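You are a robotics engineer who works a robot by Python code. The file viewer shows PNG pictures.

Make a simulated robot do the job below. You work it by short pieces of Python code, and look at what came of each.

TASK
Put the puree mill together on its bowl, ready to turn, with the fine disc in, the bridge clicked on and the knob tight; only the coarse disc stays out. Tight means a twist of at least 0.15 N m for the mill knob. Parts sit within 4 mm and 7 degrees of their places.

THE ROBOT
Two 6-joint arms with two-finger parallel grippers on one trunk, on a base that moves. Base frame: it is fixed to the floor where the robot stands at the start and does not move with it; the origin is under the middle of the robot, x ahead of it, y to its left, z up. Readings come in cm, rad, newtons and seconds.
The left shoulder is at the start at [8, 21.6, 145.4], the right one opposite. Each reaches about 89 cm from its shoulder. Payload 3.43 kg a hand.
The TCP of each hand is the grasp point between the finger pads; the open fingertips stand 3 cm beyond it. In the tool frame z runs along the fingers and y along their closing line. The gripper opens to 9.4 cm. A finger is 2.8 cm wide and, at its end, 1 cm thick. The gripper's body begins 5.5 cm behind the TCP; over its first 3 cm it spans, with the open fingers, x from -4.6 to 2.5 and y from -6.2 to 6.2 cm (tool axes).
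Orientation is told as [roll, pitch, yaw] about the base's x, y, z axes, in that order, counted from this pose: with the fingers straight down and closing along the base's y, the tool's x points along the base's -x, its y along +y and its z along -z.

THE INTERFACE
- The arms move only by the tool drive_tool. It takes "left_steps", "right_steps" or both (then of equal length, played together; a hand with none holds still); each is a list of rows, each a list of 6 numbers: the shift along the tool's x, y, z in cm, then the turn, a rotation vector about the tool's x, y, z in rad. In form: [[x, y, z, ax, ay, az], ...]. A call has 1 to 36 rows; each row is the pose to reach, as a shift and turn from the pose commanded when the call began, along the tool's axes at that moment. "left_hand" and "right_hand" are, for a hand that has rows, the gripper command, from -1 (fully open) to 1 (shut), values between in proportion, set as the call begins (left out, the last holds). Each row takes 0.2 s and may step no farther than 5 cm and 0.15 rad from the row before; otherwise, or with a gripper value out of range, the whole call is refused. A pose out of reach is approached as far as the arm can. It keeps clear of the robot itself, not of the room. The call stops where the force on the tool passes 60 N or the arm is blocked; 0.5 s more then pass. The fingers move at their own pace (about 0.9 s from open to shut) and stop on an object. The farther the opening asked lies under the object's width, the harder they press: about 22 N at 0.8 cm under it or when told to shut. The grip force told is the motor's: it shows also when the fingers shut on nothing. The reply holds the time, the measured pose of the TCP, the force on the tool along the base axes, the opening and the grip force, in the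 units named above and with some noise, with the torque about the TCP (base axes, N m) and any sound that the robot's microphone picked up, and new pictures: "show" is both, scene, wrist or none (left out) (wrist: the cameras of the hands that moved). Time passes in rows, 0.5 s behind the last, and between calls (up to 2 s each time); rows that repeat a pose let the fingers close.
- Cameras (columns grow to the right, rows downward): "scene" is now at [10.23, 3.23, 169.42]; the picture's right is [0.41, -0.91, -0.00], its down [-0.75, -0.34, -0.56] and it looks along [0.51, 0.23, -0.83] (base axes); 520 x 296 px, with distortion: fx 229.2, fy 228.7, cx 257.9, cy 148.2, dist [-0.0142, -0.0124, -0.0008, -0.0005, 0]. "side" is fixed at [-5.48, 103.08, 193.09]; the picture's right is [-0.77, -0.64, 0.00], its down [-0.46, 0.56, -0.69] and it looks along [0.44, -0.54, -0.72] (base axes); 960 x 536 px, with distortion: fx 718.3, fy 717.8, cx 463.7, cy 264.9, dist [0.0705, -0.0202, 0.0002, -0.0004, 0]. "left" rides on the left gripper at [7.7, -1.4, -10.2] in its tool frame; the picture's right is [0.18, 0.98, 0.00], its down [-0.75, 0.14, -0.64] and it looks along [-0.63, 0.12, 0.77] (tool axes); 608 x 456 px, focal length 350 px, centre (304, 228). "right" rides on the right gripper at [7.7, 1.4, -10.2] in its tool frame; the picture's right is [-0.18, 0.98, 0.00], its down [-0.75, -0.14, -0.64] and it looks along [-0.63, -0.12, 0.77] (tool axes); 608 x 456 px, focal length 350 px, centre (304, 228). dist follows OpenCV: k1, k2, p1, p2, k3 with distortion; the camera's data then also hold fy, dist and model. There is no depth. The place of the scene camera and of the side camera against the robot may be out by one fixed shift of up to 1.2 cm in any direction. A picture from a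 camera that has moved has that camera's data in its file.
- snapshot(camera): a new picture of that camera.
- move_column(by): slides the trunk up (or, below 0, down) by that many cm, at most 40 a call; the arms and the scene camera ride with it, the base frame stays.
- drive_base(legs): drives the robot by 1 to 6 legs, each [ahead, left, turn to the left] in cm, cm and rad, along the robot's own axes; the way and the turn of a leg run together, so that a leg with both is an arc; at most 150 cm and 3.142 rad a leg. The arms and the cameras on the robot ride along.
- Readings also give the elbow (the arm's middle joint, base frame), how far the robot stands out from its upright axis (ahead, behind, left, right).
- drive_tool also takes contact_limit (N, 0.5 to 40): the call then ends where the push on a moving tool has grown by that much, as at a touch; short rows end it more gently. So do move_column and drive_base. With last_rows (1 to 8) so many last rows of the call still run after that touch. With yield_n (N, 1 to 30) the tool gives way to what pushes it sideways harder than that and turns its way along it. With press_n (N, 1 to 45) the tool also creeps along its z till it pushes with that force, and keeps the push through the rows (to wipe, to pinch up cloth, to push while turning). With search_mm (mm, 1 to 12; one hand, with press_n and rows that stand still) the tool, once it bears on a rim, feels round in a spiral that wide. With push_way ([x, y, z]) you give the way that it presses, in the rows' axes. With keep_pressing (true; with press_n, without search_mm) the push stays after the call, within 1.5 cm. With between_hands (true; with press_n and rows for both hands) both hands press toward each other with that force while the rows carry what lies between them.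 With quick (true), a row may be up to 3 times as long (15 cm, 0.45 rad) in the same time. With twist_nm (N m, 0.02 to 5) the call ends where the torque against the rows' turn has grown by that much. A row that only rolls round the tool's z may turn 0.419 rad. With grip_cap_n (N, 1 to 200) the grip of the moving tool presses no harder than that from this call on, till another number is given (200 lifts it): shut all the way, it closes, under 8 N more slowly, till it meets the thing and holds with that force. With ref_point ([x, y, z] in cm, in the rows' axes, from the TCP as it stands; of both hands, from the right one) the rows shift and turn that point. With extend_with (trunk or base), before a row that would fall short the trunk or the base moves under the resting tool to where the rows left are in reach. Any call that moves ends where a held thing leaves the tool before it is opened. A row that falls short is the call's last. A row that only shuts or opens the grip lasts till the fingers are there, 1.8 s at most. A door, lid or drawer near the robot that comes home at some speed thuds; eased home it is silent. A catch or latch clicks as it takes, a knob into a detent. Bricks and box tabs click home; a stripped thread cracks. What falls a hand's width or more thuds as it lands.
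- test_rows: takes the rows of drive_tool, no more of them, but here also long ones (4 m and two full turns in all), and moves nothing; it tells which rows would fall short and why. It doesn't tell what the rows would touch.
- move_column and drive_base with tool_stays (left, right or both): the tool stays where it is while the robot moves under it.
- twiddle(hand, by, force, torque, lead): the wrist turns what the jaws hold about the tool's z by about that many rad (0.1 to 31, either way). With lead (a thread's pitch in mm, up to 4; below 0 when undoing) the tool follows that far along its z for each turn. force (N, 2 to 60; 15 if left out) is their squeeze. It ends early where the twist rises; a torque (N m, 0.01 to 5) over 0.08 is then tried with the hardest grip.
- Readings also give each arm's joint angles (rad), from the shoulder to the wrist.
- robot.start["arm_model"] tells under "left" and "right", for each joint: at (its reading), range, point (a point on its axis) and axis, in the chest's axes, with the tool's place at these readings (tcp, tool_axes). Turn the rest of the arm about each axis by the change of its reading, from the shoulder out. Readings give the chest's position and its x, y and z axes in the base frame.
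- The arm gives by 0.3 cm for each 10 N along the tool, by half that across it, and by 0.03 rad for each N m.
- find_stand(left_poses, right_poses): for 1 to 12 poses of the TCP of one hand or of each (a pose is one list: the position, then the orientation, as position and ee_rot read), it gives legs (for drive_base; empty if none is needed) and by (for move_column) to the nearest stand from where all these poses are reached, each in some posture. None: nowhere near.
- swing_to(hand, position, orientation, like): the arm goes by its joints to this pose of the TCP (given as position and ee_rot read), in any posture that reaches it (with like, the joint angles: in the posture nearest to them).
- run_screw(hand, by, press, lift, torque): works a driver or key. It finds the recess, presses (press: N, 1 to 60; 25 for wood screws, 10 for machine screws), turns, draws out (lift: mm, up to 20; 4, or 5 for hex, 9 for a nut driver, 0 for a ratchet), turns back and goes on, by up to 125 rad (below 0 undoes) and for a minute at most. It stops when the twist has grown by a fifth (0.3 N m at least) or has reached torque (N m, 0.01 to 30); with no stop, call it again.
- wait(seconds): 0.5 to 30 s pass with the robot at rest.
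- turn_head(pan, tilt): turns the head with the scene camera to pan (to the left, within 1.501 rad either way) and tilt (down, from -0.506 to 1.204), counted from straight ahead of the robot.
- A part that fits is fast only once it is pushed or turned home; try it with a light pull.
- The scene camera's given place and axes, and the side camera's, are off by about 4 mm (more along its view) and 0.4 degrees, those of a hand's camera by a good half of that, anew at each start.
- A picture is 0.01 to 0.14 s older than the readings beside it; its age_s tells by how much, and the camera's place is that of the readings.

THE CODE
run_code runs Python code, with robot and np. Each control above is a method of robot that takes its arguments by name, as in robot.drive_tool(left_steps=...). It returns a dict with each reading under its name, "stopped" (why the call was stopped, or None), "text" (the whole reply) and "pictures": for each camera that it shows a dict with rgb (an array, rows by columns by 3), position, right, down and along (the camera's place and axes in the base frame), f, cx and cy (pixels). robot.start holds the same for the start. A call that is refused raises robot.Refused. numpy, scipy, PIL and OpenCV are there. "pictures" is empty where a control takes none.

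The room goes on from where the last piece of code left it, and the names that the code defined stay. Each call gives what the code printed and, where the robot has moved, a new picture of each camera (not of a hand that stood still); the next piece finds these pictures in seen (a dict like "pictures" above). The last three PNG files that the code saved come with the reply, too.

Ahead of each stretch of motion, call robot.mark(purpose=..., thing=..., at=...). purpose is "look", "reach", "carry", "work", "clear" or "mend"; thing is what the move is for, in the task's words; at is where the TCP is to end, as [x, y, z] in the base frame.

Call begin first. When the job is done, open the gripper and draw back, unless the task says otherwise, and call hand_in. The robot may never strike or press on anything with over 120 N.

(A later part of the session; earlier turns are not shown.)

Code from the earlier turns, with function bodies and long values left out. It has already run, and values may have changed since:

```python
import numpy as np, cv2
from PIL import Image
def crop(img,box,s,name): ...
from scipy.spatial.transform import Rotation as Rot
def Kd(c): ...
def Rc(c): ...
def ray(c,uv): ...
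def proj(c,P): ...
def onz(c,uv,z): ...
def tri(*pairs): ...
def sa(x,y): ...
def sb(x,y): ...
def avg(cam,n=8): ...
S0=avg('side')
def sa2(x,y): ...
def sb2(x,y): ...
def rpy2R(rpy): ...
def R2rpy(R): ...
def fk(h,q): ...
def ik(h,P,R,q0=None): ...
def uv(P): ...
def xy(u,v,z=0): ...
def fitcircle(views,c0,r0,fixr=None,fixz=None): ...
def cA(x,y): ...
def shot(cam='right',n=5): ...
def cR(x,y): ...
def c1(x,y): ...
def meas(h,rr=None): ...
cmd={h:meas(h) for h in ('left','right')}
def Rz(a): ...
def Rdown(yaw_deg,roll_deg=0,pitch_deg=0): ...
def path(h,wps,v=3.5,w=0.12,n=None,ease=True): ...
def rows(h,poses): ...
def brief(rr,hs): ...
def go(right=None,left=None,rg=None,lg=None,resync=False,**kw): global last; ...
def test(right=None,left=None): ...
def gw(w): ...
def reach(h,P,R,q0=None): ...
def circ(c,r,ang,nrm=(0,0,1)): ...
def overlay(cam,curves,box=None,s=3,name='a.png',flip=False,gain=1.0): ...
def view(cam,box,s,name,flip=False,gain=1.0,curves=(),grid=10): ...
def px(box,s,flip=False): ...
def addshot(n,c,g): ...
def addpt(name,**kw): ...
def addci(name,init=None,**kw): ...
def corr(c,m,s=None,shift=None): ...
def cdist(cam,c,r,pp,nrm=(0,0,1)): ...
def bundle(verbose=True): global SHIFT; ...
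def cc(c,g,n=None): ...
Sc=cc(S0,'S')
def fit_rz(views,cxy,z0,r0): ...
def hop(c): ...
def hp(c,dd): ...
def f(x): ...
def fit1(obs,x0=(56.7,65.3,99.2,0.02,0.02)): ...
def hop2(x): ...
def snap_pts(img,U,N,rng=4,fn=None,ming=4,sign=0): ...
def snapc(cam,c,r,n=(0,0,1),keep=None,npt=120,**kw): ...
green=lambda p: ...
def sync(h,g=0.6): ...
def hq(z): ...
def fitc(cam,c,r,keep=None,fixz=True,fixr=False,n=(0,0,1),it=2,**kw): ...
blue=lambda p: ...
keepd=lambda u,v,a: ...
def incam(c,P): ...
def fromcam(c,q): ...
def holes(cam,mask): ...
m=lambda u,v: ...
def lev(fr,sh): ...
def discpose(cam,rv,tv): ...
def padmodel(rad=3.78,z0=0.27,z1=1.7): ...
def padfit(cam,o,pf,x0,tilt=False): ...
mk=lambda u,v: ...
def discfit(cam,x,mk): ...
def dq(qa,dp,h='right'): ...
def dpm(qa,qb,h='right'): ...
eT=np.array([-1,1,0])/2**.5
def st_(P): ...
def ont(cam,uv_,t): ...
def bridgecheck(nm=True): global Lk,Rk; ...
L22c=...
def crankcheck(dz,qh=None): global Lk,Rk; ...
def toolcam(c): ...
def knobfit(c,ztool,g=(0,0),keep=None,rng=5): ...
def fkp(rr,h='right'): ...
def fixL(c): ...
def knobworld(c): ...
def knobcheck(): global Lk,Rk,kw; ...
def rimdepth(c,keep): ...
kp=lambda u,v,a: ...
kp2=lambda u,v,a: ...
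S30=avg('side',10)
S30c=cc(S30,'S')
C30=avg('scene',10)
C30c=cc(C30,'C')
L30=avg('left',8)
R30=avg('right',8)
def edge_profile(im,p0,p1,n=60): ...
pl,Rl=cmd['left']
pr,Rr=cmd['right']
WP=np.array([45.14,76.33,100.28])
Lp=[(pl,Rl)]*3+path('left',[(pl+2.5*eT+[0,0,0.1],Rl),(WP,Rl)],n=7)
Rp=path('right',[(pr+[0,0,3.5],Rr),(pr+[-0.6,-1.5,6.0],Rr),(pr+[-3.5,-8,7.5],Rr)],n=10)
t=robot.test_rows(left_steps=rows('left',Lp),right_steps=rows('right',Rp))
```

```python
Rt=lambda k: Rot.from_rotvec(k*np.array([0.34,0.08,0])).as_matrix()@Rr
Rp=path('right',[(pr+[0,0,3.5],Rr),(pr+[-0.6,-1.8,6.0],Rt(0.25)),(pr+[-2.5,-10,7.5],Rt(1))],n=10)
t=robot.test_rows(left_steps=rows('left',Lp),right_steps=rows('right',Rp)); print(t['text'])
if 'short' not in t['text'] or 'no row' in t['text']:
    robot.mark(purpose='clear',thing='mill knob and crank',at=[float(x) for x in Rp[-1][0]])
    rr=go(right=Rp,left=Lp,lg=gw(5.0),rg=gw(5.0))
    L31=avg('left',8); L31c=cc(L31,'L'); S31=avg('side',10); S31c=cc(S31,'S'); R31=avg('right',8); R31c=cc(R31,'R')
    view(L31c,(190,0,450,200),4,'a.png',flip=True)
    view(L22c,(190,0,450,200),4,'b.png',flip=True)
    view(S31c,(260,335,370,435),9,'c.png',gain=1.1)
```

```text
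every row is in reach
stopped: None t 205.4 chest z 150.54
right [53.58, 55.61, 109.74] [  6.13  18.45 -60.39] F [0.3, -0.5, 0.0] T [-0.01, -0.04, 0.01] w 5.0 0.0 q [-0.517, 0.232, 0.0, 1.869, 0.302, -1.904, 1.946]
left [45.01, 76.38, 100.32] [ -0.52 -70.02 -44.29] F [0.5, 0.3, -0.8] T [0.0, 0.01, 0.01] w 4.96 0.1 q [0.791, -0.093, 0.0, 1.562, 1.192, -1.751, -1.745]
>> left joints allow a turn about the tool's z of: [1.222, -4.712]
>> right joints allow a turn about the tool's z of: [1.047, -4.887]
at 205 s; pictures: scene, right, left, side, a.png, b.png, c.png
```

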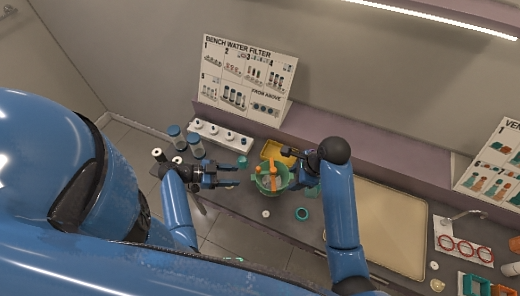

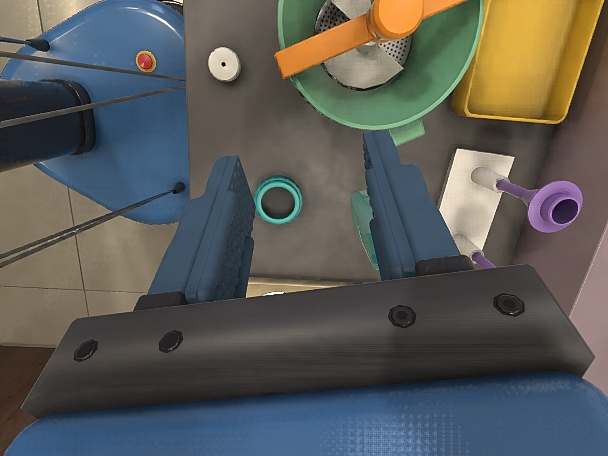

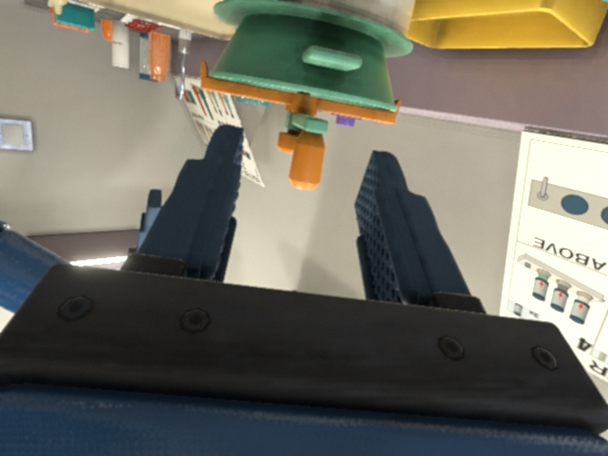

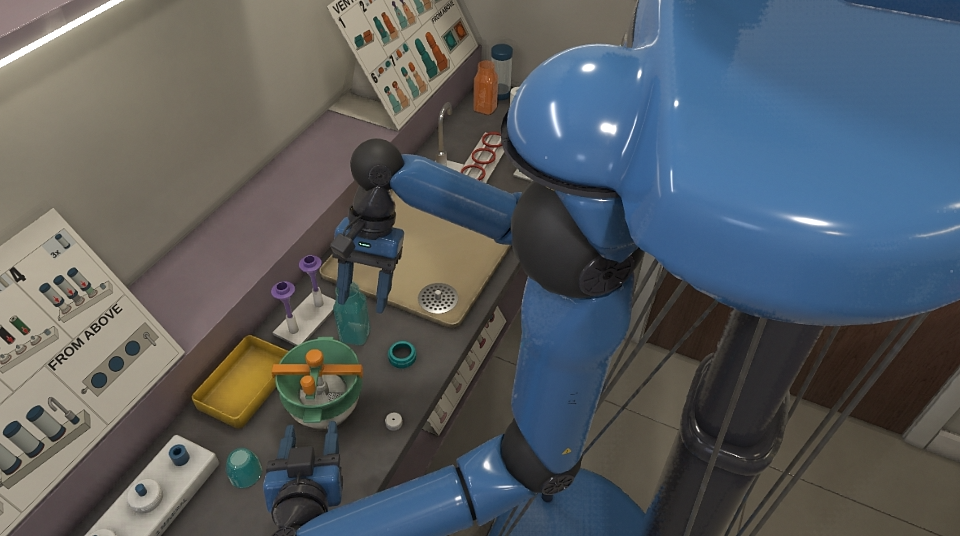

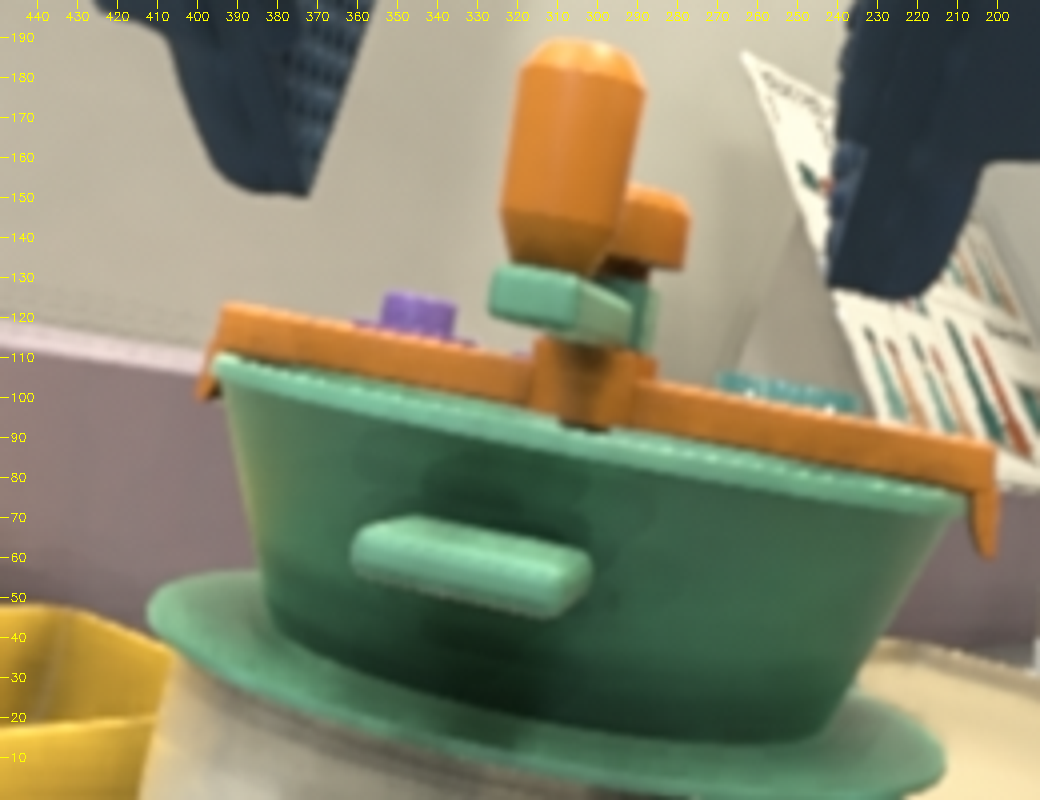

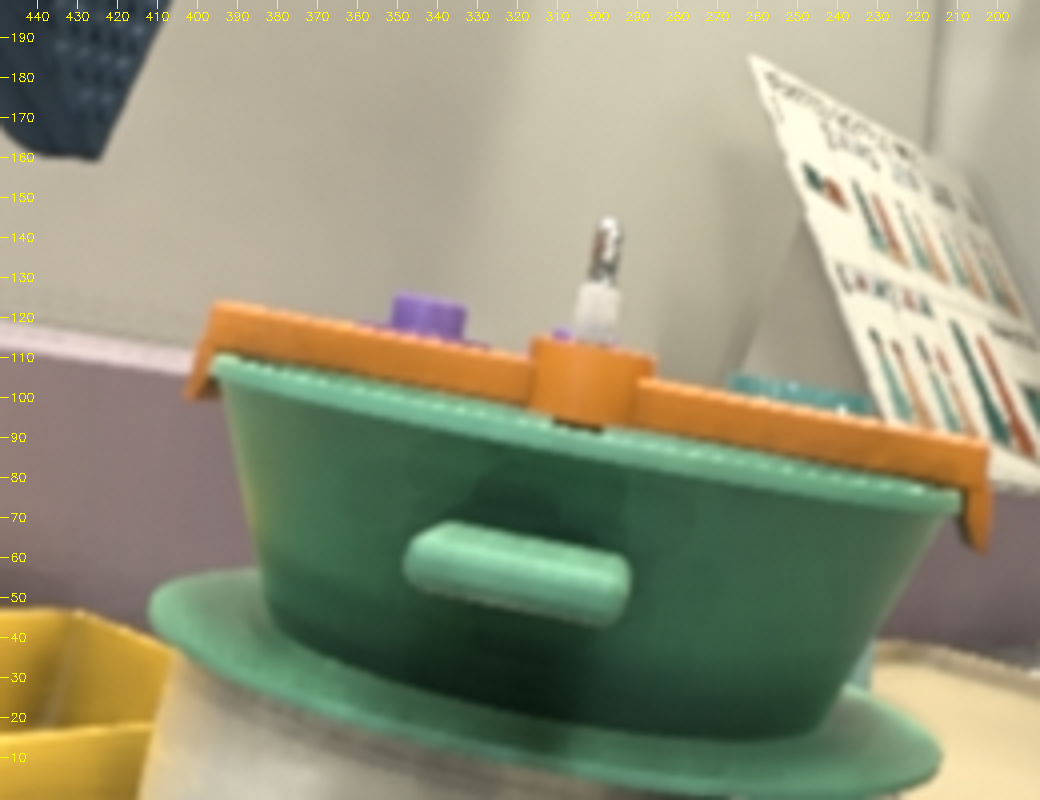

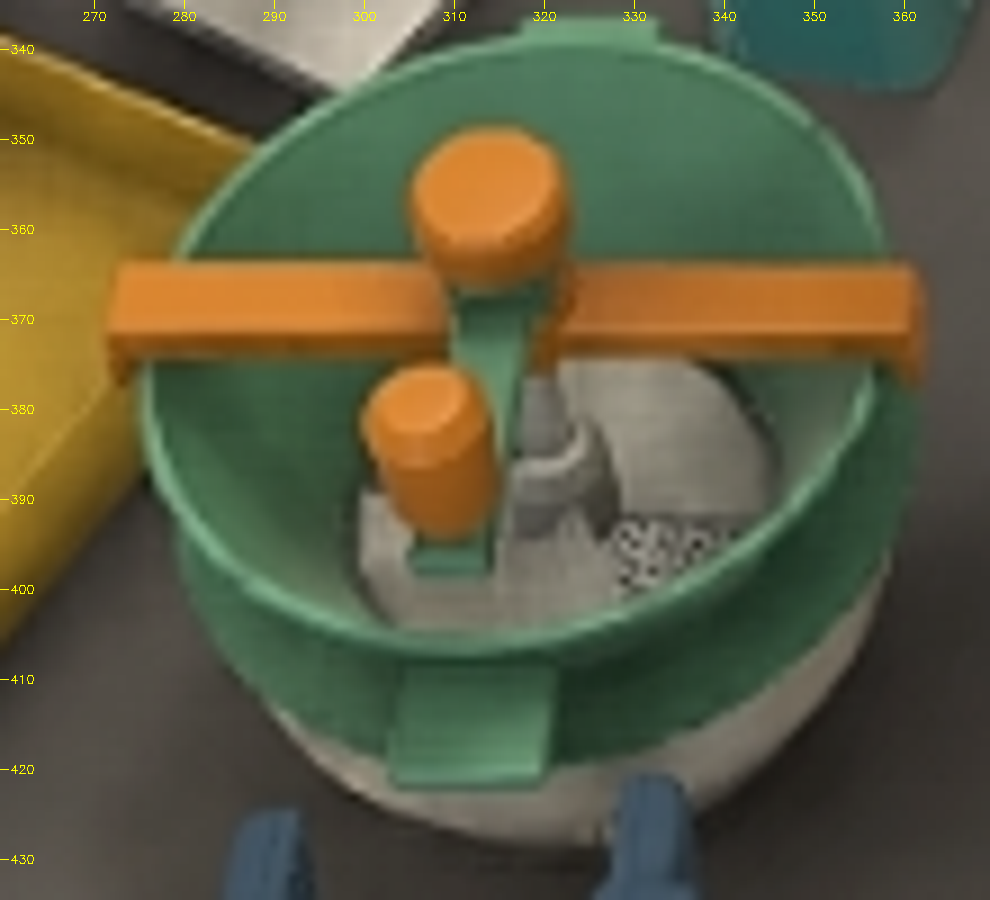

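```python
box=(150,220,520,500)
a=S0['rgb'][box[1]:box[3],box[0]:box[2]]; b=S31['rgb'][box[1]:box[3],box[0]:box[2]]
Image.fromarray(np.hstack([a,b])).resize((370*2*2,280*2),Image.BICUBIC).save('a.png')
# hopper rim and bowl outline
c,r,pp,sd=fitc(S31c,(56.5,65.2,95.9),6.75); print('hopper rim',c,r,sd)
for p0,p1 in [((341,416.5),(347,422.5)),((345,413),(351,419)),((349,408.5),(355,413.5)),((318,425),(318,433)),((308,424),(307,432)),((300,421),(297,428)),((294,416),(290,422))]:
    print(p0,edge_profile(S0['rgb'],p0,p1).round(2),edge_profile(S31['rgb'],p0,p1).round(2))
view(R31c,(260,0,510,160),4,'b.png')
```

```text
hopper rim [56.56  65.193 95.9  ] 6.7918857136929685 1.1121788668856722
(341, 416.5) 3.13 4.14
(345, 413) 2.72 3.81
(349, 408.5) 2.49 3.6
(318, 425) 4.45 2.93
(308, 424) 2.72 2.07
(300, 421) 2.71 1.68
(294, 416) 3.25 1.82
at 205 s; pictures: a.png, b.png
```

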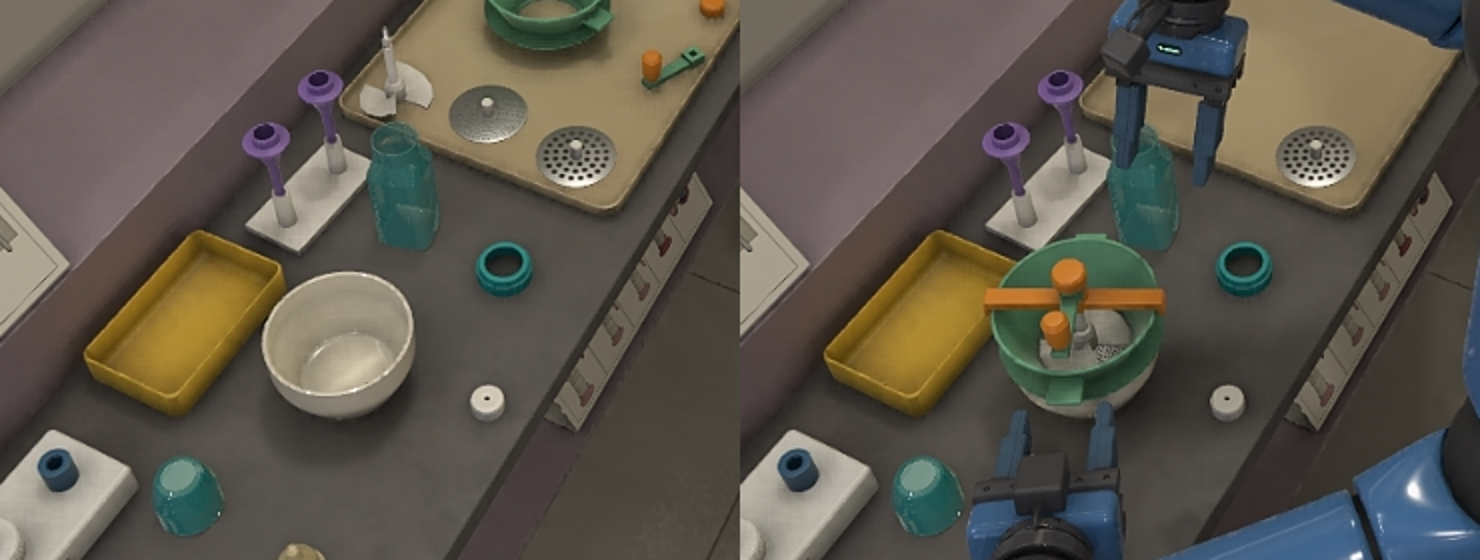

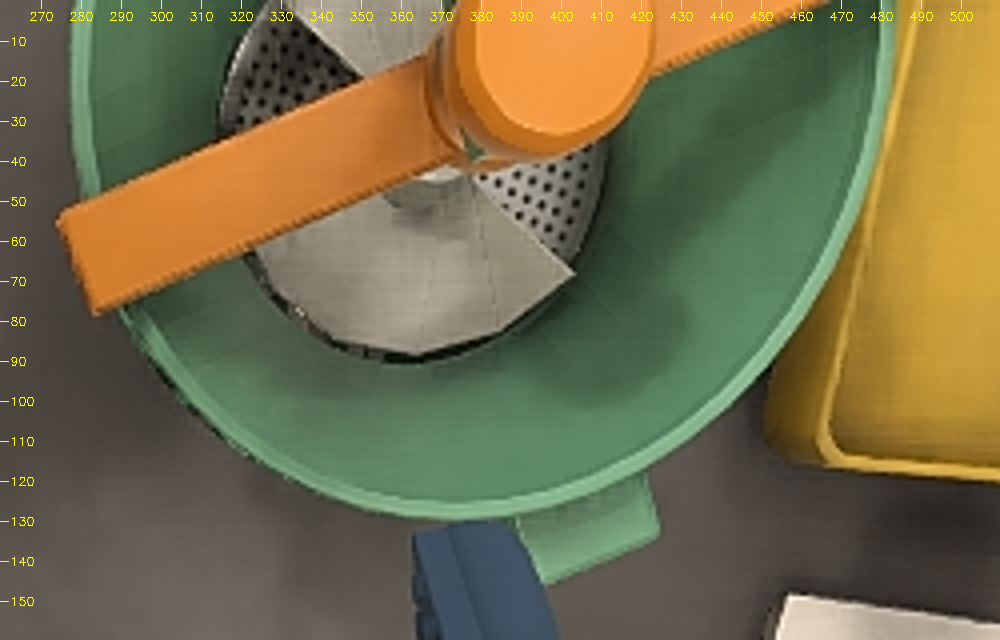

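Request:
hand_in()

```text
Handed in.
```

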